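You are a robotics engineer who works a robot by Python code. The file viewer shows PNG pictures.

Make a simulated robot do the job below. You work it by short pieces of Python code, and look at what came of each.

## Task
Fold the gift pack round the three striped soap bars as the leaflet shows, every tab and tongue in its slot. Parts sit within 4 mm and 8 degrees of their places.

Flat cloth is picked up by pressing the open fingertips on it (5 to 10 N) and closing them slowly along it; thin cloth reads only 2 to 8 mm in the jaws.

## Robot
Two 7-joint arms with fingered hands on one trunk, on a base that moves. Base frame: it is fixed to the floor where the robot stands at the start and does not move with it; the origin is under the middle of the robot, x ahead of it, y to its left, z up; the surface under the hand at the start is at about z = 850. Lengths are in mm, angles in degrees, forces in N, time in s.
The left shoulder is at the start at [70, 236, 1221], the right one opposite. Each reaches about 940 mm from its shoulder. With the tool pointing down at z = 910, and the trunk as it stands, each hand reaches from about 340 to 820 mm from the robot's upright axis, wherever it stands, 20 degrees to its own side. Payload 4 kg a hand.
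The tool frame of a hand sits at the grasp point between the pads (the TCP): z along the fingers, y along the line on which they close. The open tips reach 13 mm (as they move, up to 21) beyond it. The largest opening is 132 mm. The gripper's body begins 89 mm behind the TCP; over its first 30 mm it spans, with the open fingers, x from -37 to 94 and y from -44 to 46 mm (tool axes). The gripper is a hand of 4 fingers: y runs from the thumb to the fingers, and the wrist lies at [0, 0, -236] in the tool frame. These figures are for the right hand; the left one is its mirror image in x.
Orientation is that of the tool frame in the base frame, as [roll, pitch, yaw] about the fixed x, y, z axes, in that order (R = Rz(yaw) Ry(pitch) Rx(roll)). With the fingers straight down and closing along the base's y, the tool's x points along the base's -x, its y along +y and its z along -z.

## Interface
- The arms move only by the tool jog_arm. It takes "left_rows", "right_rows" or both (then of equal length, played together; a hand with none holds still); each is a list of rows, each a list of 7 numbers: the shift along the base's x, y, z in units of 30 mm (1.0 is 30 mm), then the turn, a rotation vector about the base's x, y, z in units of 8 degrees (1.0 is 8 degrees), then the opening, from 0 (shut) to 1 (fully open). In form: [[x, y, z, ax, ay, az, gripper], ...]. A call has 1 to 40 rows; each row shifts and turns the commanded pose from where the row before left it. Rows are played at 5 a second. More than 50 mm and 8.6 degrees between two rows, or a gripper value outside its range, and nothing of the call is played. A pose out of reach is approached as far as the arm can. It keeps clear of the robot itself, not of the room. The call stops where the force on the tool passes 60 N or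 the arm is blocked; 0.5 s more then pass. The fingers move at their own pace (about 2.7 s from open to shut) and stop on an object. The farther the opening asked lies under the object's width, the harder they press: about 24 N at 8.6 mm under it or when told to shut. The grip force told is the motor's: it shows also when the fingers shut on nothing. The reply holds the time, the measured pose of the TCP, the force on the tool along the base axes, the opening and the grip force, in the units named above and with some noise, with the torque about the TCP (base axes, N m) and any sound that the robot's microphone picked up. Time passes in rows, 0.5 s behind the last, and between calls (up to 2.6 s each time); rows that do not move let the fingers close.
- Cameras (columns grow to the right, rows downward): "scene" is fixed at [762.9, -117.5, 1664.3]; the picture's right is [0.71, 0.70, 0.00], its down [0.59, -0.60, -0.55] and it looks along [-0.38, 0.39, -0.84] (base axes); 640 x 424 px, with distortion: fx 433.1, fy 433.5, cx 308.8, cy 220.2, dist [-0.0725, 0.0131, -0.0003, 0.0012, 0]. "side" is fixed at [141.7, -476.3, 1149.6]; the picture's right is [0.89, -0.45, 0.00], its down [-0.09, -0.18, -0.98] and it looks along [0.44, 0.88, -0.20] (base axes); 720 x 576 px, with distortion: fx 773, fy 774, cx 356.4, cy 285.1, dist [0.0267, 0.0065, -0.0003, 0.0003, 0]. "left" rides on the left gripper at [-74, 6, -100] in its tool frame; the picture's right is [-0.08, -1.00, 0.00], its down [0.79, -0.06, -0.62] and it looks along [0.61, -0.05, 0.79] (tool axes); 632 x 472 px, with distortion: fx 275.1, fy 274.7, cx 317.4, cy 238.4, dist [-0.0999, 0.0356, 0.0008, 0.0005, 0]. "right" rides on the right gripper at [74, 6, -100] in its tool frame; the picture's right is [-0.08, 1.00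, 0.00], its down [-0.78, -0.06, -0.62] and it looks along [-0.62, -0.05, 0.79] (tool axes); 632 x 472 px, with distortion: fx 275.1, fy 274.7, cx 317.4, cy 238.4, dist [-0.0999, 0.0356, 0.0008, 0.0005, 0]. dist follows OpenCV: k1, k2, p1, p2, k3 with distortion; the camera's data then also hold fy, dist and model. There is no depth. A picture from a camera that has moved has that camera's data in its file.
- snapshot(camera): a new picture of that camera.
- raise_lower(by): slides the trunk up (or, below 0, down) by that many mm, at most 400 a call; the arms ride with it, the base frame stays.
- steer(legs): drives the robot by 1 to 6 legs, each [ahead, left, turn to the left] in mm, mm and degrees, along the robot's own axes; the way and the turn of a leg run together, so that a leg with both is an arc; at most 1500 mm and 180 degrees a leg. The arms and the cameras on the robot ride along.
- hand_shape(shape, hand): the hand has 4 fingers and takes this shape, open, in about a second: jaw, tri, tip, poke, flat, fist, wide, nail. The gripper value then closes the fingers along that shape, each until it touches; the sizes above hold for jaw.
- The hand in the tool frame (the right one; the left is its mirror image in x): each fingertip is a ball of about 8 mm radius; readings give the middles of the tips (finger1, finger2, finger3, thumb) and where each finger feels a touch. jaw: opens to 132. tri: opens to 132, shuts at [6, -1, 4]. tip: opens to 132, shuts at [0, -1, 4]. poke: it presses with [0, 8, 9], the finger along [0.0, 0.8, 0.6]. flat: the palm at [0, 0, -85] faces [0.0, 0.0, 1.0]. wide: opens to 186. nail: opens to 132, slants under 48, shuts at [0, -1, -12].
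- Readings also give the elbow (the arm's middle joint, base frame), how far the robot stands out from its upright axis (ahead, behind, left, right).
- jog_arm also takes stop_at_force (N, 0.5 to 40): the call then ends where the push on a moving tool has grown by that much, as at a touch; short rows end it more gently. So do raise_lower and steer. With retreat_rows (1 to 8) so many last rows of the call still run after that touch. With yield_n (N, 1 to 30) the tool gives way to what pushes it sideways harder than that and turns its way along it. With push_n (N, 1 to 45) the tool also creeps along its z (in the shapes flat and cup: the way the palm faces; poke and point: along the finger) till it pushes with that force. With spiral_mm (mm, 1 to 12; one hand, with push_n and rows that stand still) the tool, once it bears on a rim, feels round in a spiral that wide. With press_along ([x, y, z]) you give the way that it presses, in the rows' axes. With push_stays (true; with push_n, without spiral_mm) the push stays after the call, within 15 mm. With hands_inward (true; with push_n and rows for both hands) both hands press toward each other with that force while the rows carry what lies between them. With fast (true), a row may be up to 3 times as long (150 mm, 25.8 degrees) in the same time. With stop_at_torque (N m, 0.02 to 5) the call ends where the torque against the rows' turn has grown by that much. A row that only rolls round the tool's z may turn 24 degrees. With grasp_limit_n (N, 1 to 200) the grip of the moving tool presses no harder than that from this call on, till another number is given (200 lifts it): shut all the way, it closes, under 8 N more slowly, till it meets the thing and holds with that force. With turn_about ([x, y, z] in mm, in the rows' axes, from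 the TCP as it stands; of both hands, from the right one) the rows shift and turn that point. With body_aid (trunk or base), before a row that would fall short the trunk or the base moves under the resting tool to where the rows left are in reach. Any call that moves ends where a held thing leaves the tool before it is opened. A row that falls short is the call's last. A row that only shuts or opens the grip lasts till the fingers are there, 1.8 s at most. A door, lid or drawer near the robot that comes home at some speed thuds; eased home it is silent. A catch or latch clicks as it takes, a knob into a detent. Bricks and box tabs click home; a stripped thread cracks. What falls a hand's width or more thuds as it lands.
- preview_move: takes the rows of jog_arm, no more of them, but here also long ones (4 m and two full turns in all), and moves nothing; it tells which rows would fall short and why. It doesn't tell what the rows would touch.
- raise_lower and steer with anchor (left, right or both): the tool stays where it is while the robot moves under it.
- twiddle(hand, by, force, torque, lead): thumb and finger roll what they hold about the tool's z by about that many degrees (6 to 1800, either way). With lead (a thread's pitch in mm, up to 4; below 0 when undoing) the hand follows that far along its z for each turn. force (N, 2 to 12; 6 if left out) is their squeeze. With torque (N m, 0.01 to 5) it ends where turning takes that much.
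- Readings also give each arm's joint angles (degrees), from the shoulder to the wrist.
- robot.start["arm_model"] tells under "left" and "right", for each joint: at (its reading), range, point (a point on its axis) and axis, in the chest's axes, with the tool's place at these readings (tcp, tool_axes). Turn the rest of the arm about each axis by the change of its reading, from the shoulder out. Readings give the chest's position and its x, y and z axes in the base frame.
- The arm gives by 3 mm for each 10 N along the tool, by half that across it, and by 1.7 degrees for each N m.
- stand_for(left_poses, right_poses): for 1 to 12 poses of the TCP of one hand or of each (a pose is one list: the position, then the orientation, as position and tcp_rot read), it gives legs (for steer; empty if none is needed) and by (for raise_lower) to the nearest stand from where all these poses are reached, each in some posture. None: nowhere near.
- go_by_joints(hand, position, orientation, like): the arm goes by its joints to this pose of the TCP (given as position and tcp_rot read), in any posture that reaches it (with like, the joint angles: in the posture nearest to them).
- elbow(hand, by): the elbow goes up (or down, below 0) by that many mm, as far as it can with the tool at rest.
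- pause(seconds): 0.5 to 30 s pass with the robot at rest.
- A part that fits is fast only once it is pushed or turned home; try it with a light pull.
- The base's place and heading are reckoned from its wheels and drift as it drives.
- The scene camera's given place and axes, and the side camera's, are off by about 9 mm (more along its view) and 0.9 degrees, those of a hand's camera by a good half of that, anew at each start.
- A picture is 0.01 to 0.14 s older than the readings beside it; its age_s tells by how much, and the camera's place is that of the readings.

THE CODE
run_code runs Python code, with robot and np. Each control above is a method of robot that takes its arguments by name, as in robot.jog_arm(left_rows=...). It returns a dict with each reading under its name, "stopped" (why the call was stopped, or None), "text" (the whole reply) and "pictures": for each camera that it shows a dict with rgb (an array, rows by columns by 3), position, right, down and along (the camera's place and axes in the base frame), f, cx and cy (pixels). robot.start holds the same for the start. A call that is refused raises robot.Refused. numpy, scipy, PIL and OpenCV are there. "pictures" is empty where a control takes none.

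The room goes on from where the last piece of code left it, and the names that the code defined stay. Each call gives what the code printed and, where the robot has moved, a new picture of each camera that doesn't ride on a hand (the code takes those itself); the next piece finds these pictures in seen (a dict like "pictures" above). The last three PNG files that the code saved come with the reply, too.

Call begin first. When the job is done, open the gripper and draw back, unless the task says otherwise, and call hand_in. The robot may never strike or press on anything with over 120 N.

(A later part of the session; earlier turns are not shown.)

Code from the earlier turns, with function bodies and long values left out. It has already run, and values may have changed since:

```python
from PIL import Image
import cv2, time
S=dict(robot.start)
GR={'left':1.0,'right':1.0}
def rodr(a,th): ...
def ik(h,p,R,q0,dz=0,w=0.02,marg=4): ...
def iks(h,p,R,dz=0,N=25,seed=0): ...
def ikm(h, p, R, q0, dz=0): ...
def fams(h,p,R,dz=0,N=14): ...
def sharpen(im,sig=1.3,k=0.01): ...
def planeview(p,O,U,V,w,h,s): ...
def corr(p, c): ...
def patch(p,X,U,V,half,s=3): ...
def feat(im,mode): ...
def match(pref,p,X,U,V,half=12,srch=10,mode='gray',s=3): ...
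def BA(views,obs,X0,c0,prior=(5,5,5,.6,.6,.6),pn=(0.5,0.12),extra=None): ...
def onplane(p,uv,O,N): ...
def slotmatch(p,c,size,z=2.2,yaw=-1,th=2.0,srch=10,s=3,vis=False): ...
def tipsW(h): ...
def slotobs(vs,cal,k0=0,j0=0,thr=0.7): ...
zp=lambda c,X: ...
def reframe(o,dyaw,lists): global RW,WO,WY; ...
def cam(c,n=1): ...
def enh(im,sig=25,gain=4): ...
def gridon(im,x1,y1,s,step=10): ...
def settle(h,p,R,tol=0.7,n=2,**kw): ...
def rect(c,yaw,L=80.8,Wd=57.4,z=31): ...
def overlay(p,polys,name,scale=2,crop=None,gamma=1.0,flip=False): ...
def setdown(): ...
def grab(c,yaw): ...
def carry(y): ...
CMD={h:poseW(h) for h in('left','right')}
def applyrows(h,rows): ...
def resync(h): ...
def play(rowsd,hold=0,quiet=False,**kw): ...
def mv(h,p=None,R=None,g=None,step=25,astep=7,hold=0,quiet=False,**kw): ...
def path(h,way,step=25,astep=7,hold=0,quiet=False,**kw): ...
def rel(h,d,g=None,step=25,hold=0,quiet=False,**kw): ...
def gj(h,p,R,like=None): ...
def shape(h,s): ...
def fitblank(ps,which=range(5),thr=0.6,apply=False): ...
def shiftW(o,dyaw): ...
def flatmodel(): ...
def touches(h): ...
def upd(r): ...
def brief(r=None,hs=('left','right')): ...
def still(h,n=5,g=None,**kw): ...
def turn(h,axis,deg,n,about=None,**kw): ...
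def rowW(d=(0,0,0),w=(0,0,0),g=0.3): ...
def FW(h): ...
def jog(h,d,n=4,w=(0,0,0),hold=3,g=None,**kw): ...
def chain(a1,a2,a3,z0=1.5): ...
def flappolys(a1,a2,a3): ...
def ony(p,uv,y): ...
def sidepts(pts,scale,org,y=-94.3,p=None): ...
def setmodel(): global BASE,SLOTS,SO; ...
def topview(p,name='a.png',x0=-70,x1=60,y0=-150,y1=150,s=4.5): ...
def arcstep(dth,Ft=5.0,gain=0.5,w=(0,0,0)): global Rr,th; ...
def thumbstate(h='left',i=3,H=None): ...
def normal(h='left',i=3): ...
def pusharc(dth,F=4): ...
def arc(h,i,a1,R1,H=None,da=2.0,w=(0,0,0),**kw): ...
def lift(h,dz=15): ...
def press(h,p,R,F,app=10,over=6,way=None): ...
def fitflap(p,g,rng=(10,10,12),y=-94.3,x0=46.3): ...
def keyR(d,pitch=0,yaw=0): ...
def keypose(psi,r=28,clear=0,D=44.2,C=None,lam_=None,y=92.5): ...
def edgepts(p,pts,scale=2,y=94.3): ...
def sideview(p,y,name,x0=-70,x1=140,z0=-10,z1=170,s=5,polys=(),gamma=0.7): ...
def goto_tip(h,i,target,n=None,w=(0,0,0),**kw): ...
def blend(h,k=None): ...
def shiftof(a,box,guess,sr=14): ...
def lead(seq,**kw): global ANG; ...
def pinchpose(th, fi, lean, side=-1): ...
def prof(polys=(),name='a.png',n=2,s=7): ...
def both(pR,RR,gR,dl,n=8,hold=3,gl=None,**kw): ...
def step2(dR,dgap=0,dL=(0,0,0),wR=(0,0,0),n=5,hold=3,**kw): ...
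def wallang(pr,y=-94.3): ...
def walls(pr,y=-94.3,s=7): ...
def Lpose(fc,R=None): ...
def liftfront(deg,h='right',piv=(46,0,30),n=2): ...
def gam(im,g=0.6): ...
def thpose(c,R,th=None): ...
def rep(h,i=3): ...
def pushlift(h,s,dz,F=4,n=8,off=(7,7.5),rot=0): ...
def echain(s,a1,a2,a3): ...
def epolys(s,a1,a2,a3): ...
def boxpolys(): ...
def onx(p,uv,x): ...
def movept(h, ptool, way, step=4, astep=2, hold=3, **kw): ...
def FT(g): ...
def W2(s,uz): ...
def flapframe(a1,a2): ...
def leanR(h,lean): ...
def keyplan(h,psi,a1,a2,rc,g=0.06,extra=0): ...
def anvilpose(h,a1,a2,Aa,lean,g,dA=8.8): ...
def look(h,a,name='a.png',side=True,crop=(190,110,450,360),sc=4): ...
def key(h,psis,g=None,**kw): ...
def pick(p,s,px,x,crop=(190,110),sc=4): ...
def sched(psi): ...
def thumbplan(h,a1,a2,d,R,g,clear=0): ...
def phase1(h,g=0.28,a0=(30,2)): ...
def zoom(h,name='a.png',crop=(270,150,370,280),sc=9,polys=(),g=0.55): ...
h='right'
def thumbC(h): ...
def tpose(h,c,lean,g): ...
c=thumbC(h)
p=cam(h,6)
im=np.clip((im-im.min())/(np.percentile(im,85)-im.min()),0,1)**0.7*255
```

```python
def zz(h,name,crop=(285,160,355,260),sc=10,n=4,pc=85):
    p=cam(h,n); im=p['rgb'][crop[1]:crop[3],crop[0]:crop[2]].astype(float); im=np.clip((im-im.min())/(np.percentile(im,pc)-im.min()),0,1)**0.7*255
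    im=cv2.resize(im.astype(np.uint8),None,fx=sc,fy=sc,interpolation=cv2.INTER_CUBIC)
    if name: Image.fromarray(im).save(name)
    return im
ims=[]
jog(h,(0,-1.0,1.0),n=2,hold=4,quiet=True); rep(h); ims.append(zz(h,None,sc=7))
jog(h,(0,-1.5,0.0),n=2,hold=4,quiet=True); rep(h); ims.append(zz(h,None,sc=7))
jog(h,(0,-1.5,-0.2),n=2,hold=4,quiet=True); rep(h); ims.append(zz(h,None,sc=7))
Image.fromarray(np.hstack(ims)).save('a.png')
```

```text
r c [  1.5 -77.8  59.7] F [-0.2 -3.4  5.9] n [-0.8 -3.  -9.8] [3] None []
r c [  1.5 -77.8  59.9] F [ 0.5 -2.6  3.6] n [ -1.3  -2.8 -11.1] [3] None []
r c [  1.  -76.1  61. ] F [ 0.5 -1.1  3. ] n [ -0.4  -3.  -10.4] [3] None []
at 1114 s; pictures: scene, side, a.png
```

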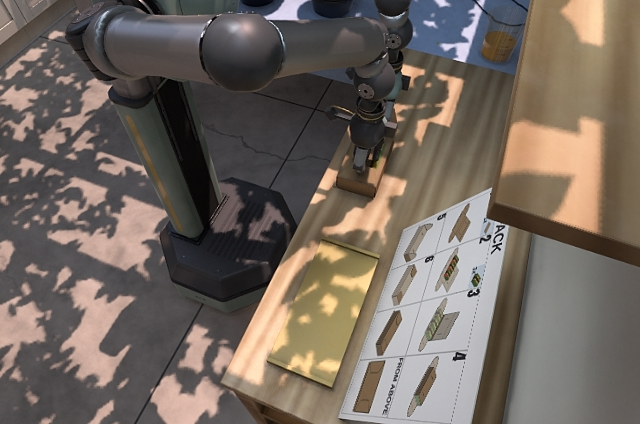

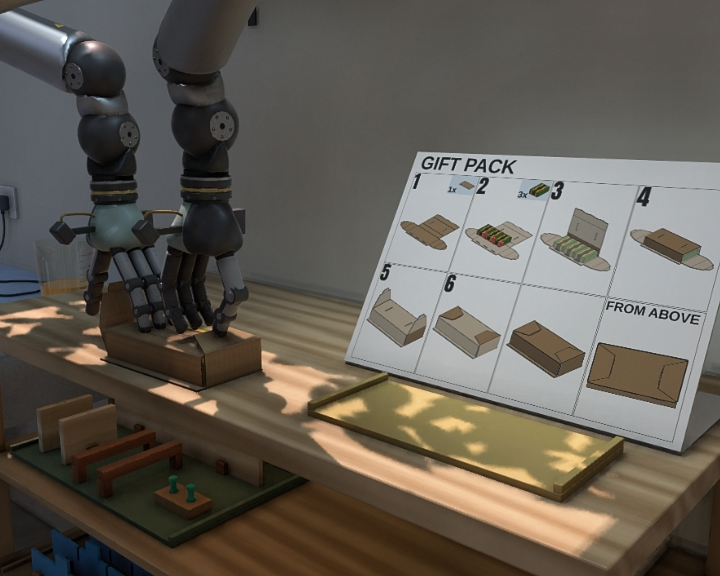

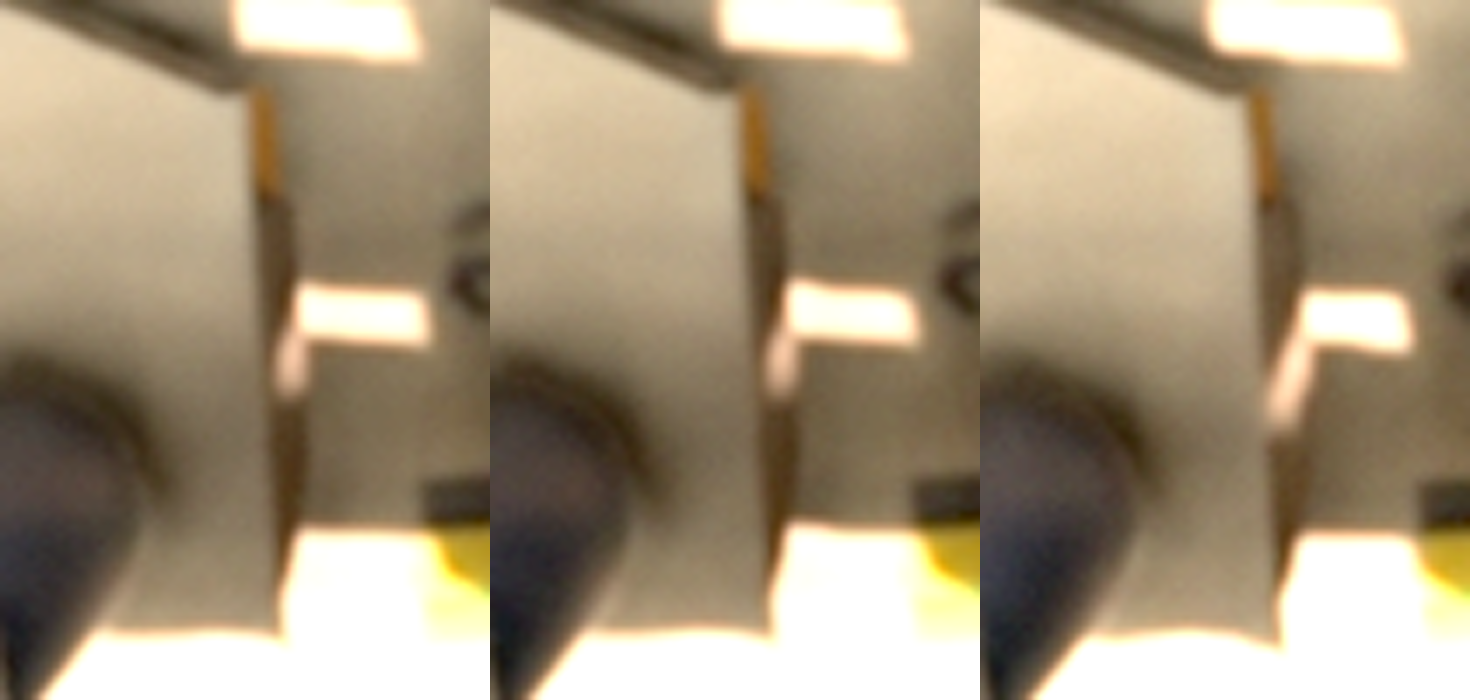

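```python
resync(h)
for d,l,g in ((26,1,0.16),(30,5,0.11),(33,9,0.06)):
    path(h,[thumbplan(h,90,68,d,leanR(h,l),g)],step=1.2,astep=1,hold=2,quiet=True); rep(h); print(S['right_finger_gap'],S['right_gripper_force'],tipsW(h)[1].round(1))
c=thumbC(h); print(c)
path(h,[tpose(h,[1,-76,63.5],10,0.06),tpose(h,[1,-80,62.3],10,0.06)],step=1,astep=1,hold=3,quiet=True); rep(h); print(tipsW(h)[1].round(1),normal(h,1))
p=zoom(h,'a.png',crop=(220,110,390,290),sc=6)
```

```text
r c [  2.3 -82.5  59. ] F [-0.1  0.4  2.8] n [  2.2  -3.  -10.2] [3] None []
21.5 0.0 [  1.8 -41.1  57.8]
r c [  0.2 -79.3  60.7] F [0.1 0.4 2.1] n [  3.2  -4.6 -11.7] [3] None []
14.9 0.0 [  0.3 -44.7  57.3]
r c [  1.6 -75.5  61.2] F [-0.3  0.6  1.6] n [  0.7  -3.1 -10.6] [3] None []
6.9 0.0 [  0.9 -48.8  57.1]
[  1.  -72.4  64.7]
r c [  0.5 -79.2  61.3] F [0.3 0.4 2.4] n [  2.1  -3.1 -10.3] [3] None []
[  0.1 -54.5  53.9] None
at 1121 s; pictures: scene, side, a.png
```

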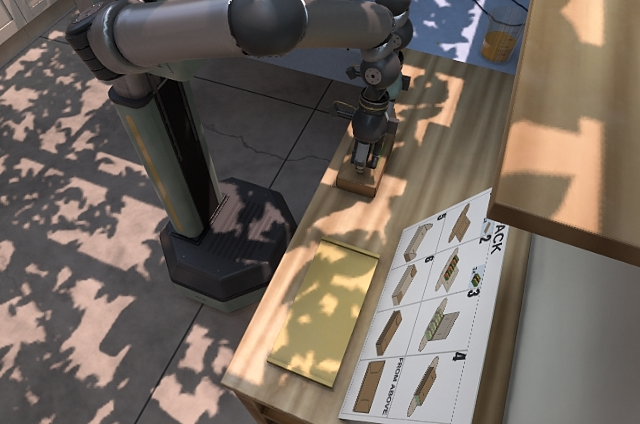

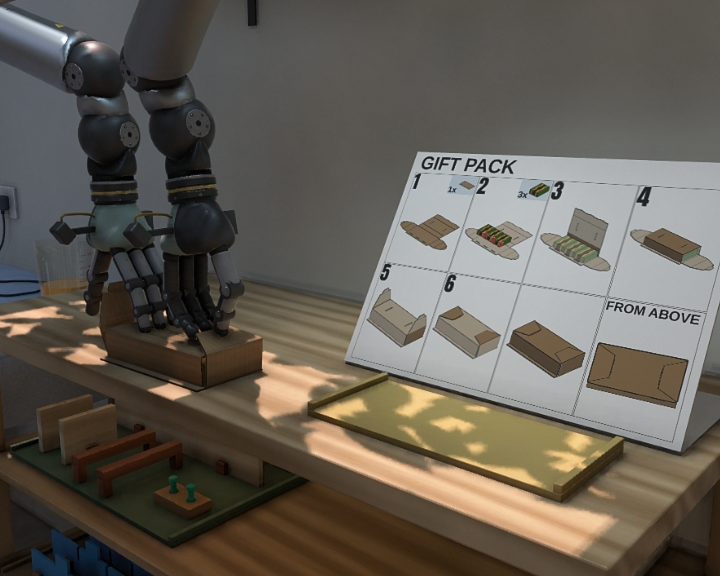

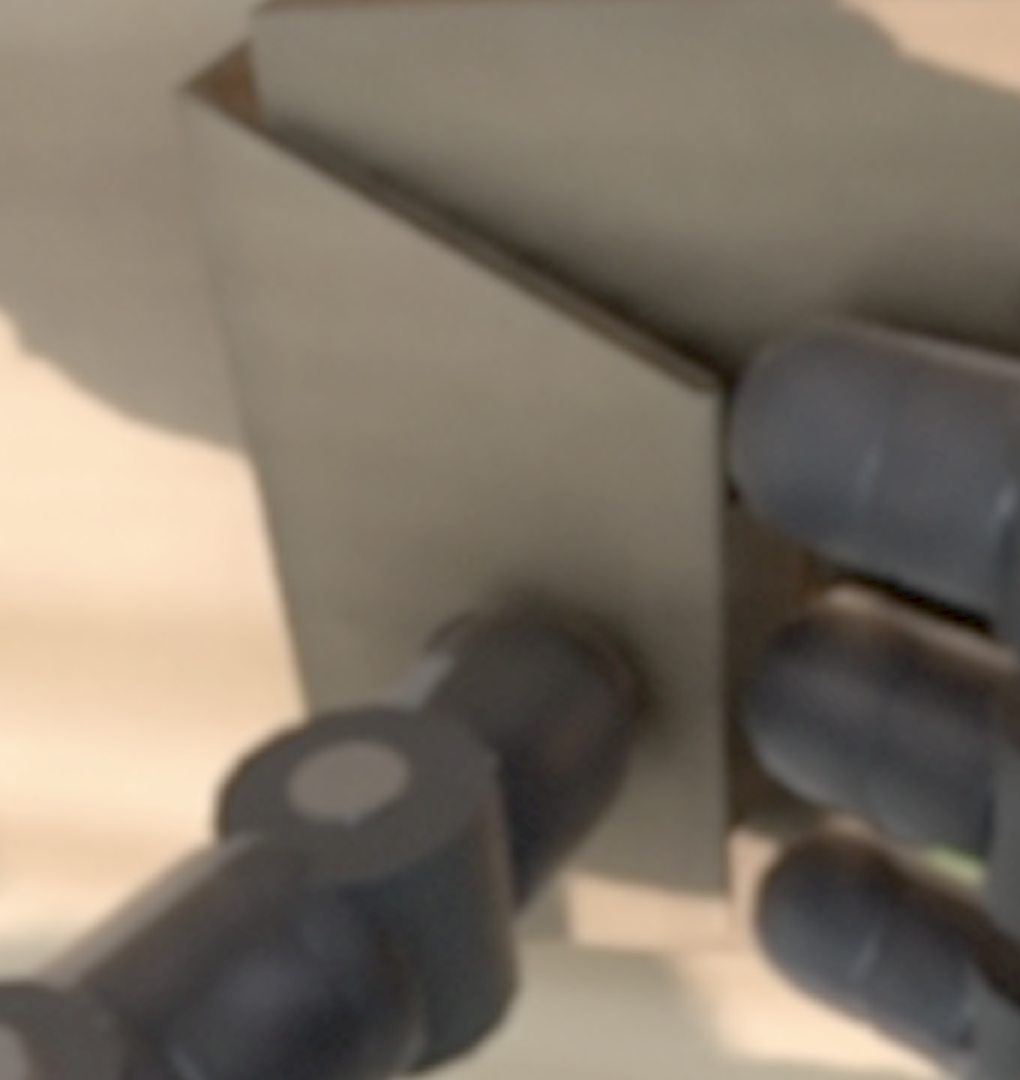

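```python
c=thumbC(h); print(c)
for k,(l,dz) in enumerate(((7,-1.5),(4,-3.0),(1,-4.5))):
    path(h,[tpose(h,c+[0,-0.2*(k+1),dz],l,0.06)],step=0.7,astep=1,hold=3,quiet=True); rep(h); print('   ',tipsW(h)[1].round(1),normal(h,1))
    if FW(h)[2]>5.5: break
p=zoom(h,'a.png',crop=(220,110,390,290),sc=6)
overlay(cam('side',2),epolys(-1,87,82,89),'c.png',6,crop=(150,260,330,400))
```

```text
[  0.7 -79.8  62.2]
r c [  1.7 -79.2  59.1] F [-0.5 -0.1  2.6] n [  0.7  -3.5 -10.8] [3] None []
    [  1.2 -54.1  53. ] None
r c [  1.1 -78.7  59.4] F [0.5 0.5 2.9] n [  0.9  -2.7 -11. ] [3] None []
    [  0.4 -54.2  53.6] None
r c [ -0.7 -81.5  58.7] F [0.3 0.8 3.2] n [  0.8  -3.4 -12.1] [3] None []
    [ -0.5 -56.3  54.5] None
at 1126 s; pictures: scene, side, a.png, c.png
```

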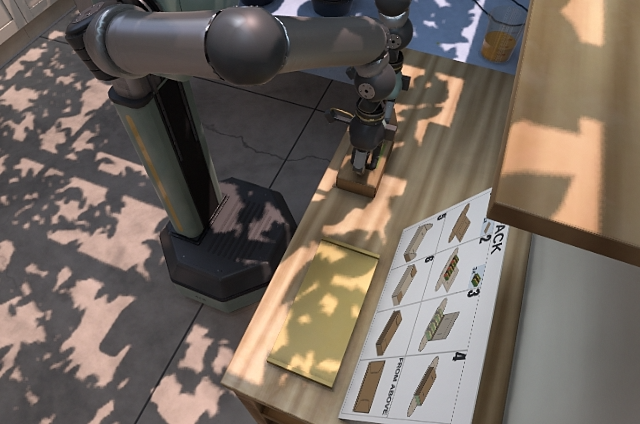

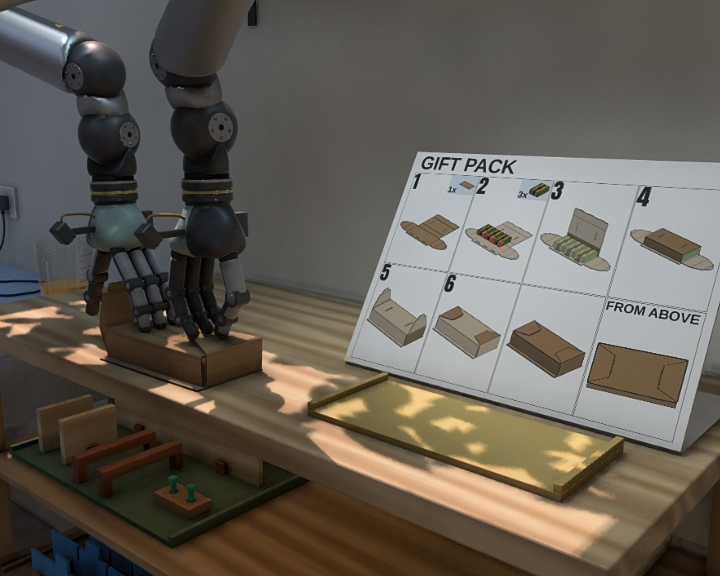

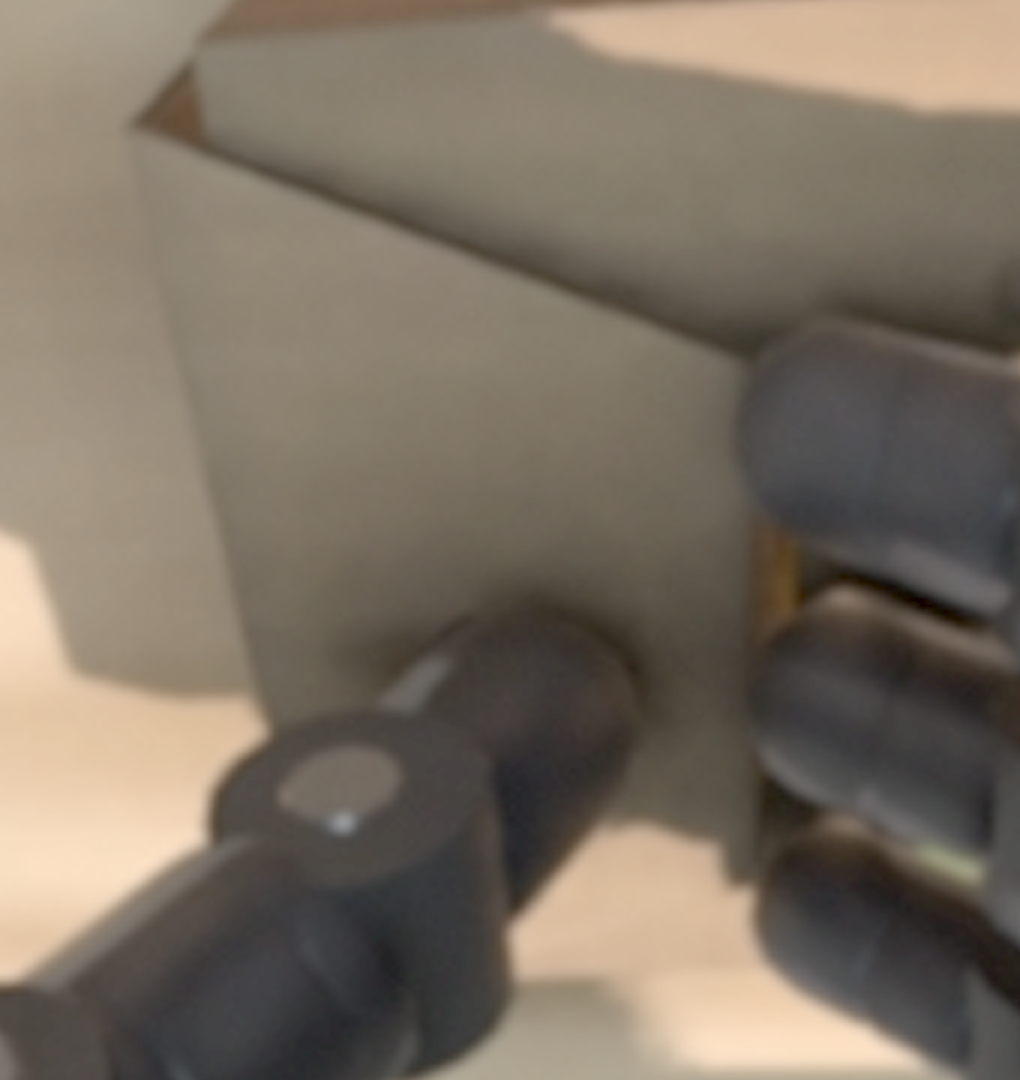

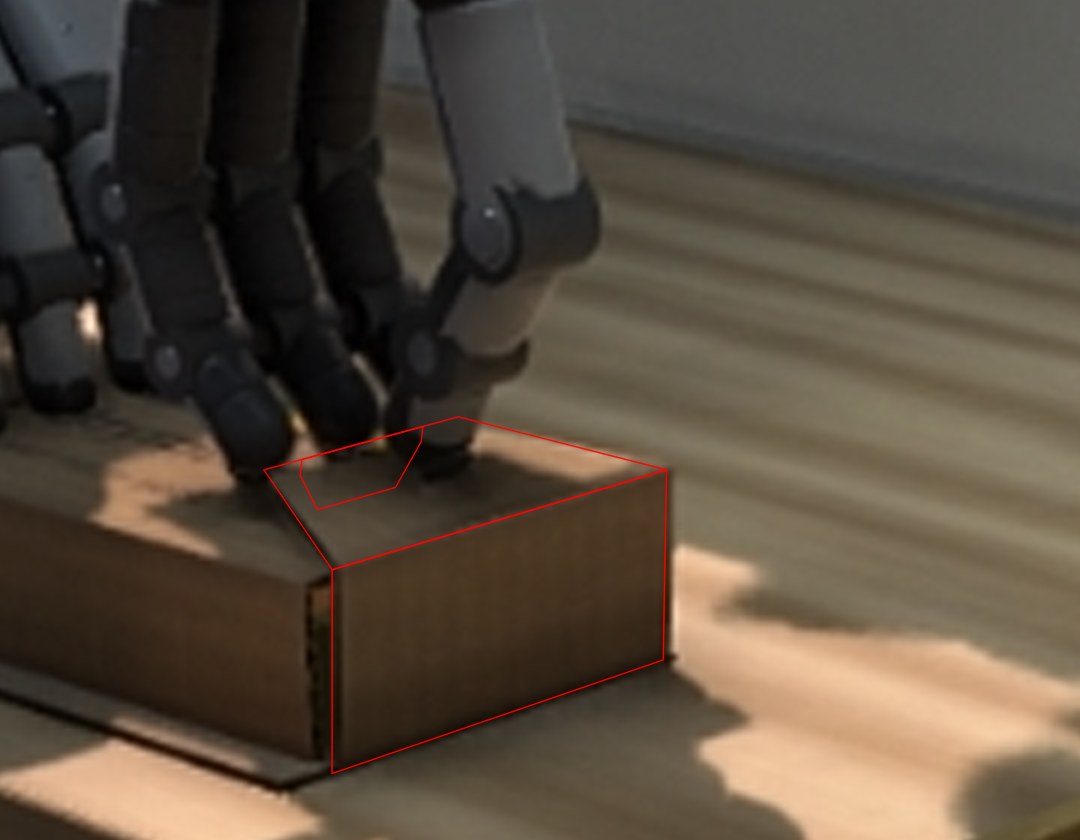

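```python
c=thumbC(h); print(c)
path(h,[tpose(h,c+[0,3,-0.3],-2,0.06)],step=1,astep=1,hold=1,quiet=True); rep(h)
for l,g,dy,dz in ((-3,0.11,6,-0.4),(-4,0.16,9,-0.3),(-4,0.21,12,-0.2)):
    path(h,[tpose(h,c+[0,dy,dz],l,g)],step=1.8,astep=1,hold=2,quiet=True); rep(h)
p=zoom(h,'a.png',crop=(200,110,390,290),sc=6)
overlay(cam('side',2),epolys(-1,90,83,89),'c.png',6,crop=(150,260,330,400))
```

```text
[  0.7 -80.4  57.7]
r c [  2.2 -78.1  57. ] F [-1.2 -0.   1.5] n [  1.5  -2.1 -10.8] [3] None ['heard: click']
r c [  3.5 -73.9  56.4] F [ 0.2 -0.4  1.4] n [  0.6  -1.2 -10.9] [3] None []
r c [  0.7 -72.   56. ] F [0.5 0.5 2.2] n [ -2.4  -2.4 -10.9] [3] None []
r c [  1.1 -71.7  55.4] F [ 0.4 -1.1  3.2] n [ -2.   -1.7 -11.6] [3] None []
at 1133 s; pictures: scene, side, a.png, c.png
```

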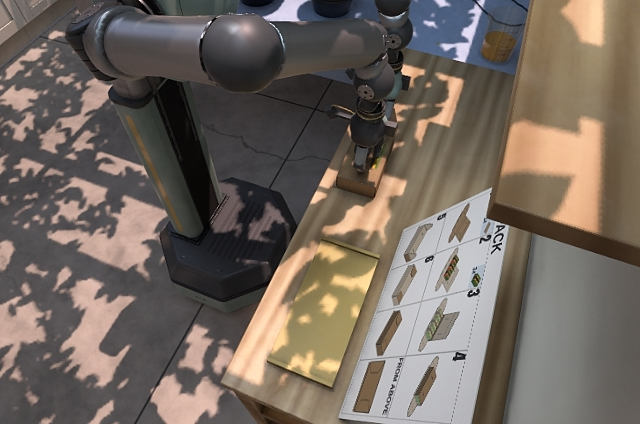

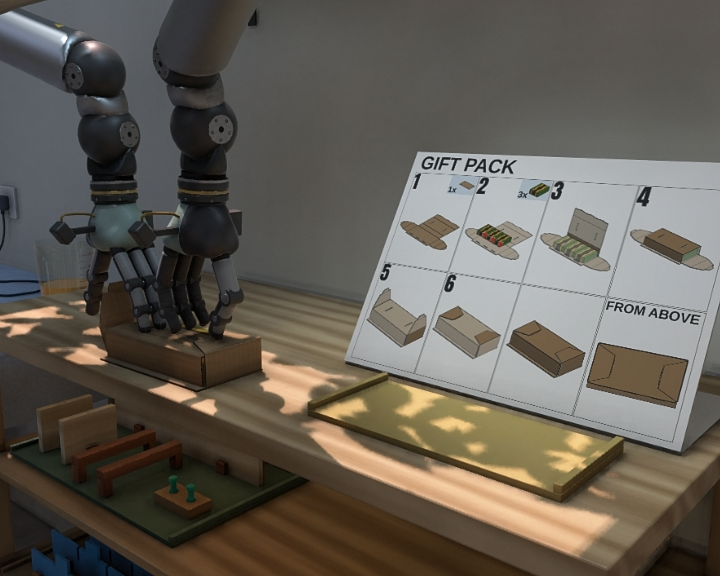

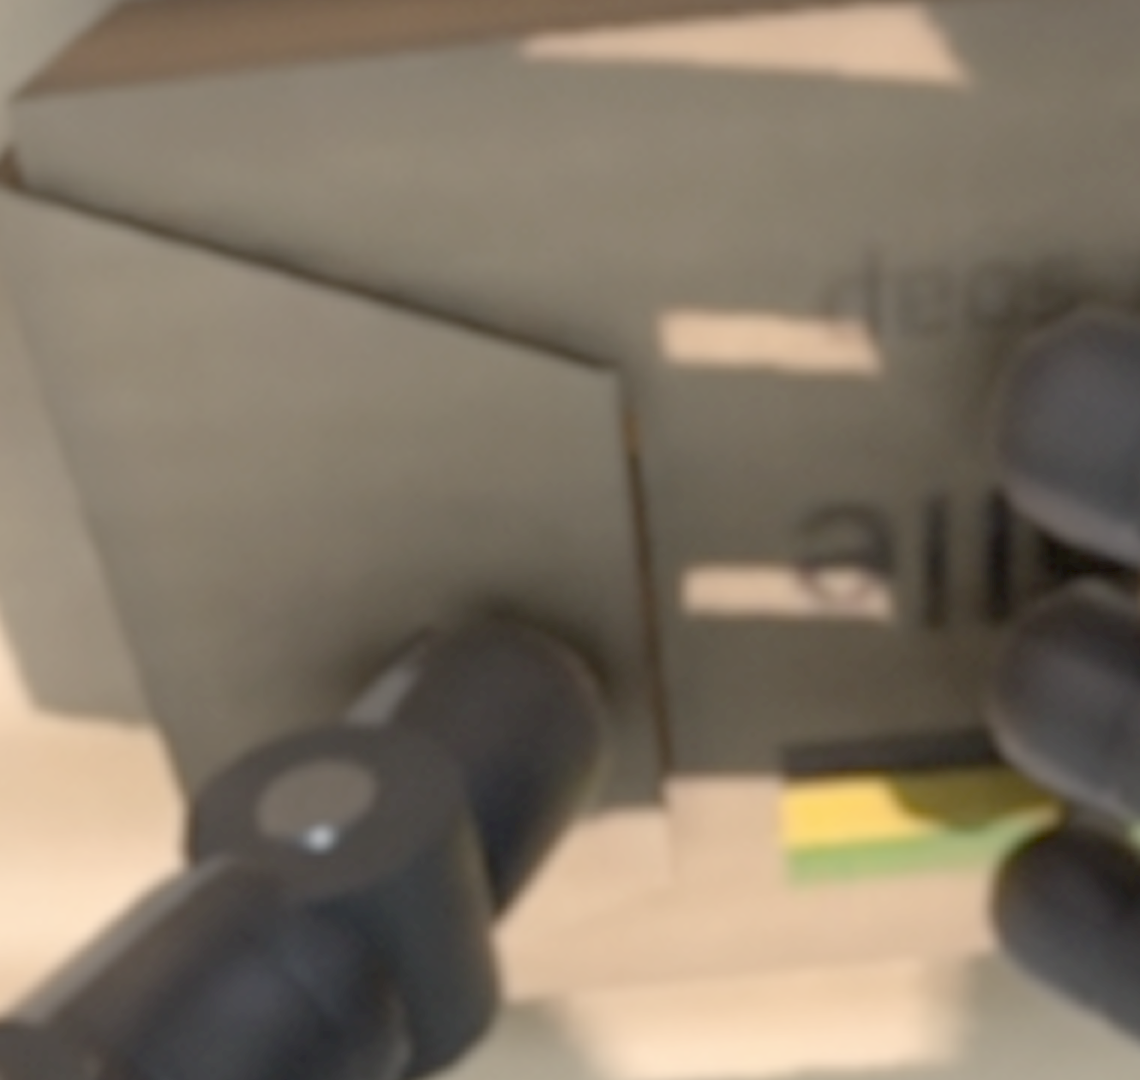

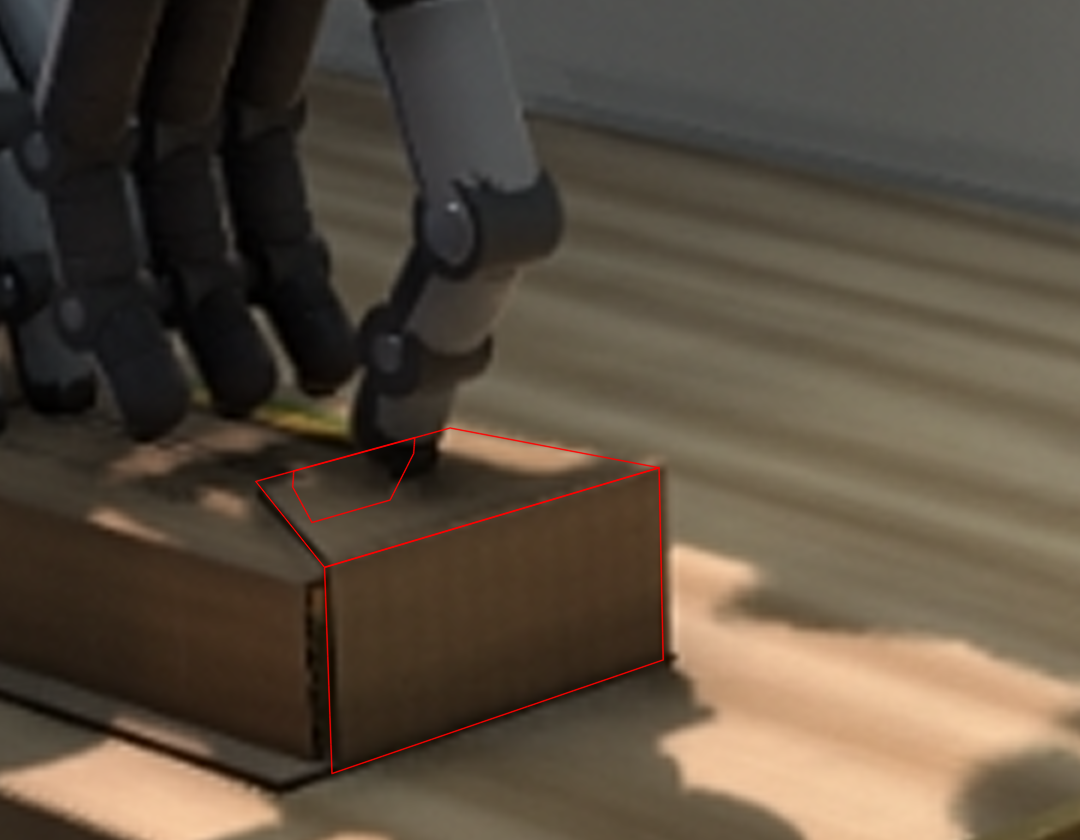

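```python
resync(h); c=thumbC(h); print(c)
path(h,[tpose(h,c+[0,0,1.0],-5,0.21),tpose(h,c+[0,8,1.5],-7,0.21)],step=1.5,astep=1,hold=2,quiet=True); rep(h)
still(h,12,push_n=10,press_along=[0,0,-1]); rep(h); print(tipsW(h).round(1))
overlay(cam('side',2),epolys(-1,90,90,89),'b.png',6,crop=(150,260,330,400))
upd(robot.jog_arm(right_rows=[rowW((0,0,2),g=0.21)]*5+[rowW((0,0,6),g=0.21)]*3+[rowW(g=0.21)]*2)); resync(h); rep(h)
p=zoom(h,'a.png',crop=(180,110,390,290),sc=5)
overlay(cam('side',2),[],'c.png',6,crop=(150,260,330,400))
```

```text
[  0.4 -69.   56.2]
r c [  0.8 -61.6  58. ] F [-0.2  0.1  1.1] n [  0.9  -0.7 -11.6] [3] None []
R [  1.2 -36.9  60.7] z [  0  12 -99] y [ 0 99 12] meanF [-0.3 -0.2  8.5] gap 26.9 gf 0.1 q [ 110   19 -119  101  -58   16   80]
    touch tool [None, None, None, [1.0, -25.7, 13.8]] W [None, None, None, [0.3, -60.9, 44.0]]
r c [  1.9 -59.1  53.8] F [-0.3 -0.2  8.5] n [-1.6 -1.8 -9.8] [3] None []
[[-22.4 -14.6  58.2]
 [  1.1 -14.7  57.1]
 [ 24.1 -14.6  56.8]
 [  1.9 -59.1  53.8]]
r c [  0.4 -60.8  80.5] F [-0.5 -0.2  0.5] n None [] None []
at 1140 s; pictures: scene, side, b.png, a.png, c.png
```

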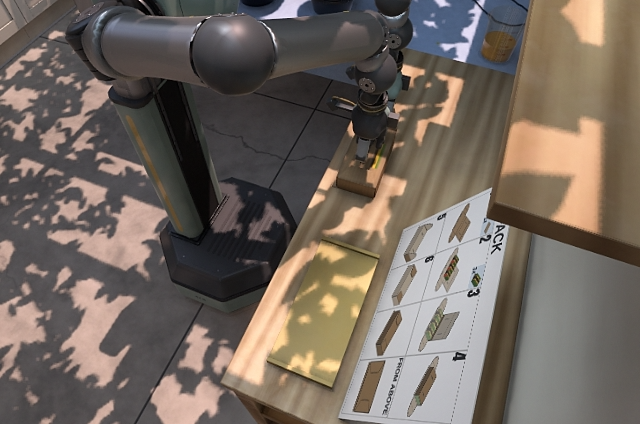

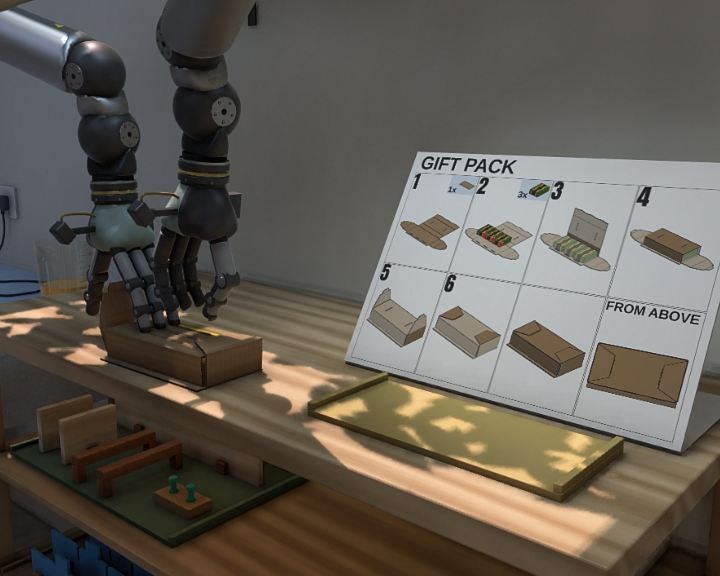

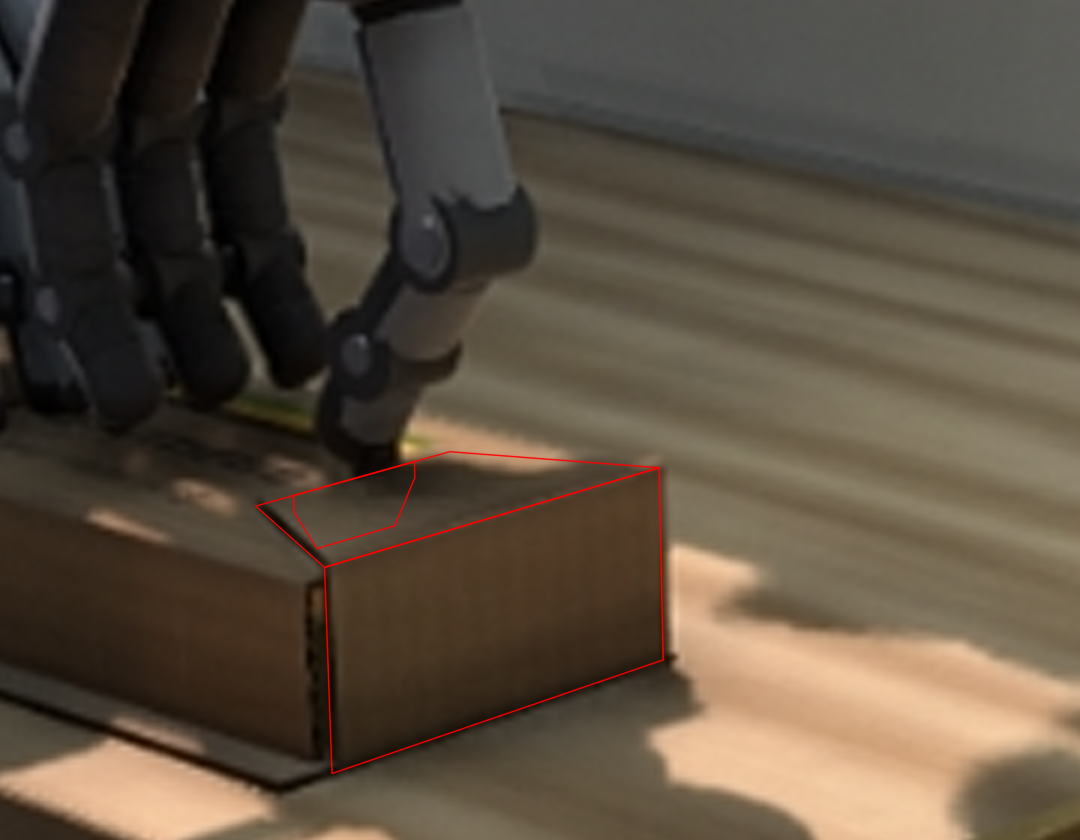

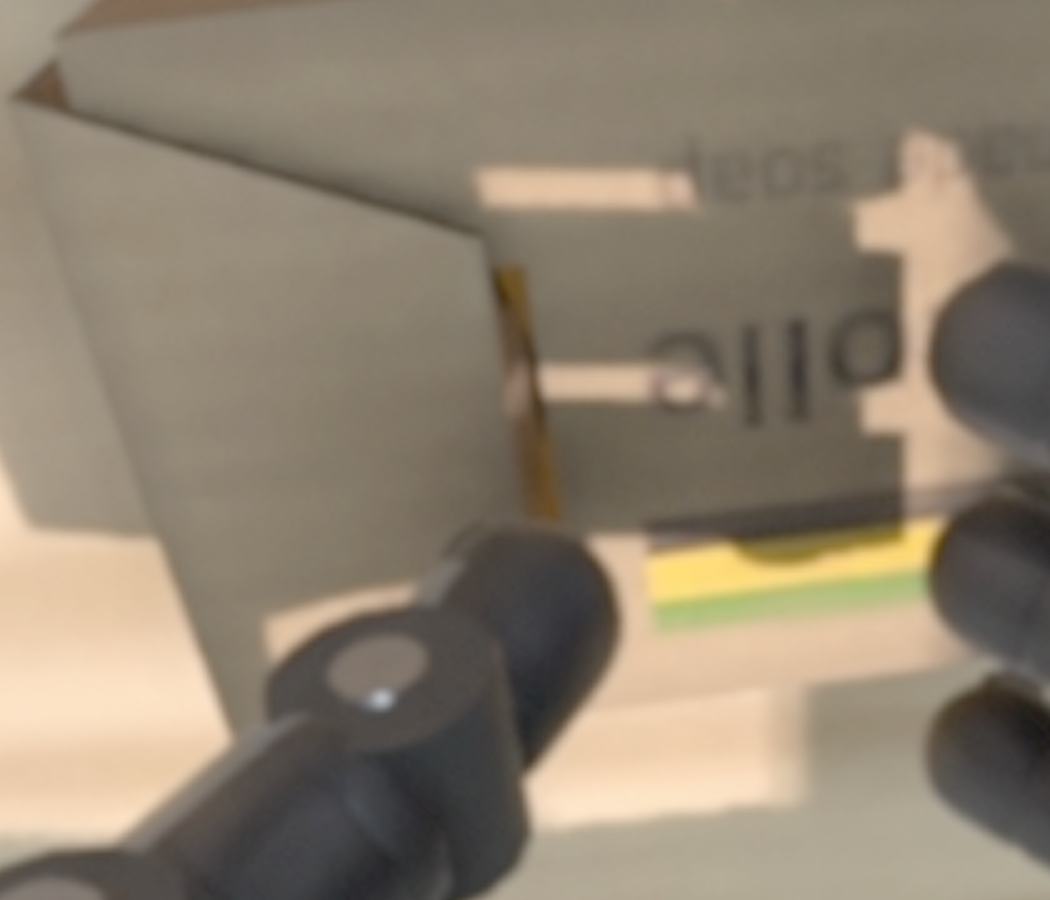

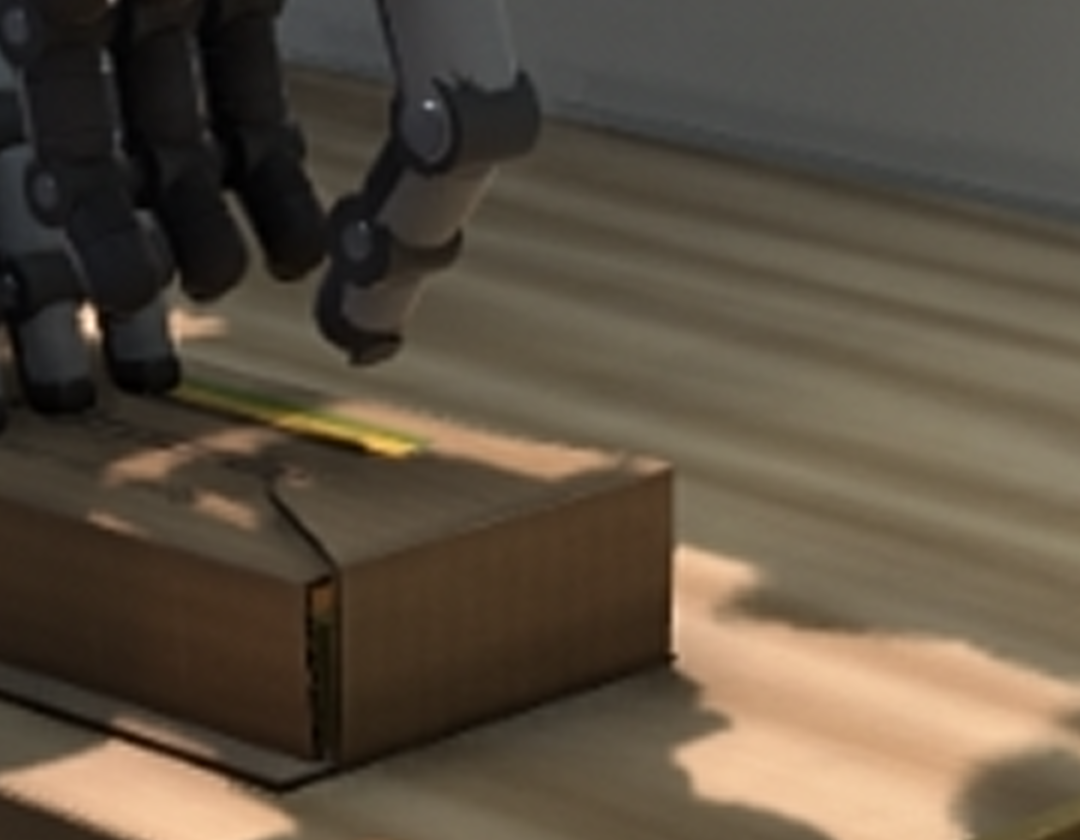

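```python
ps=cam('side',4)
ims=[]
for a in ((86.5,86,89),(90,90,89)):
    overlay(ps,epolys(-1,*a)[:2],'t.png',8,crop=(180,320,275,395),gamma=0.6); ims.append(np.array(Image.open('t.png')))
overlay(ps,[],'t.png',8,crop=(180,320,275,395),gamma=0.6); ims.append(np.array(Image.open('t.png')))
Image.fromarray(np.hstack(ims[:2])).save('a.png'); Image.fromarray(ims[2]).save('b.png')
look('right',(86.5,86,89),name='c.png',side=False,crop=(170,100,390,290),sc=5);
```

```text
at 1140 s; pictures: a.png, b.png, c.png
```

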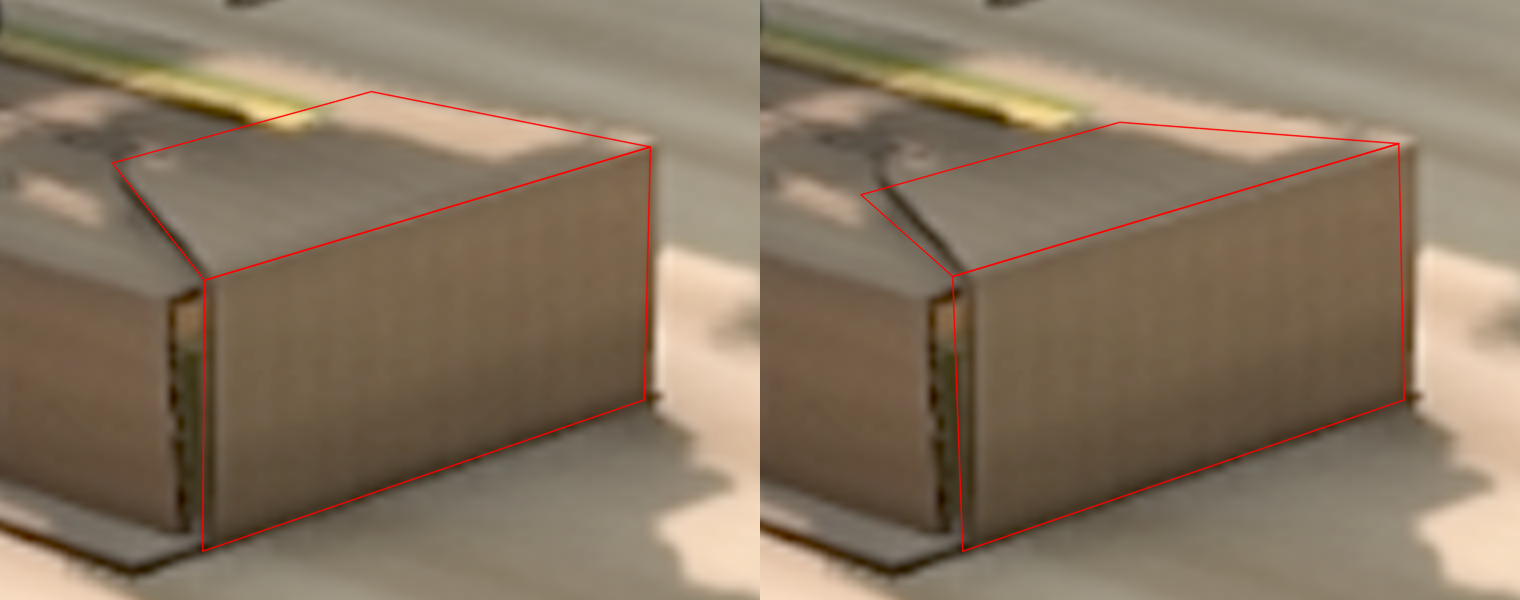

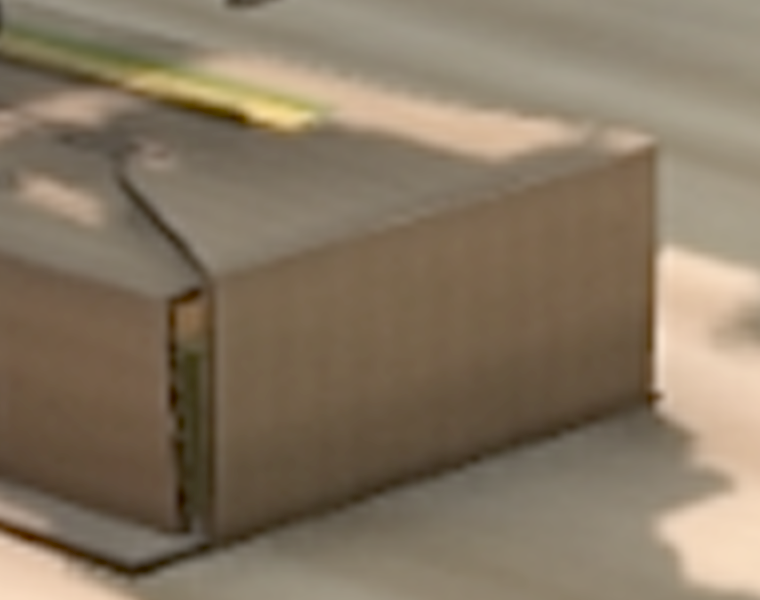

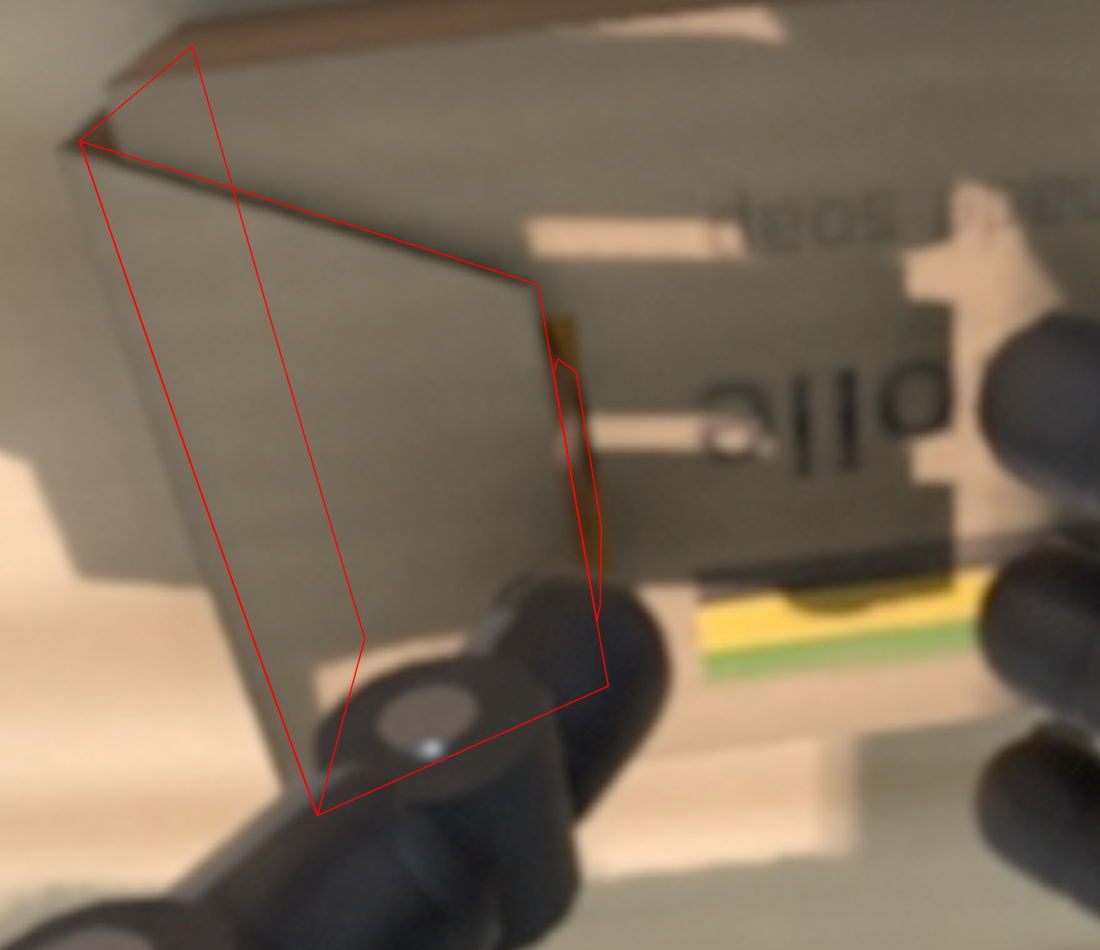

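```python
def flapcorner(ps):
    # darkness profile of the flap's near edge in the side picture
    g=ps['rgb'].astype(float).mean(2)
    out=[]
    for u in (197,199,201):
        col=g[338:356,u]; k=np.argmin(col[1:-1])+1; a,b,c_=col[k-1:k+2]; out.append(338+k+0.5*(a-c_)/(a-2*b+c_+1e-6))
    return np.round(out,2)
still(h,6,quiet=True); F0=FW(h).copy(); print('free',F0,flapcorner(cam('side',3)))
path(h,[tpose(h,[1,-63,61],-7,0.21)],step=4,hold=3,quiet=True); rep(h)
for i in range(10):
    jog(h,(0,0,-0.8),n=2,hold=7,quiet=True); print(round(thumbC(h)[2],1),tipsW(h)[3].round(1),(FW(h)-F0).round(1),flapcorner(cam('side',3)),[l for l in S['_last']['text'].split('\n') if l.startswith('heard')])
    if FW(h)[2]>8: break
```

```text
free [-0.  -0.  -0.2] [345.  347.1 349.2]
r c [  0.7 -63.3  59.7] F [0.4 0.  0. ] n None [] None []
59.2 [  1.1 -63.9  58.2] [-0.   0.1  0.4] [344.9 347.1 349.2] []
58.4 [  1.7 -63.8  57.8] [-0.3 -0.2  0.2] [344.9 347.1 349.2] []
57.6 [  1.8 -62.8  57. ] [0.6 0.4 1.6] [345.8 348.  350. ] []
56.8 [  1.7 -62.6  56.6] [0.2 0.9 2.3] [346.  348.1 350.2] []
56.0 [  0.4 -62.3  56.4] [0.2 0.7 2.6] [346.9 348.9 350.7] []
55.2 [  2.7 -60.8  54.4] [-0.1  0.2  1.9] [347.3 349.2 351.1] []
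54.4 [  3.1 -62.3  54.5] [0.6 0.4 3.5] [347.5 349.4 351.1] []
53.6 [  2.6 -60.9  55.4] [0.8 0.7 4.5] [347.5 349.4 351.1] []
52.8 [  2.8 -62.   56.2] [0.1 0.3 6.7] [347.5 349.5 351.1] []
52.0 [  2.8 -61.6  55.3] [-1.7 -0.2  9.2] [347.5 349.4 351.1] []
at 1162 s; pictures: scene, side
```

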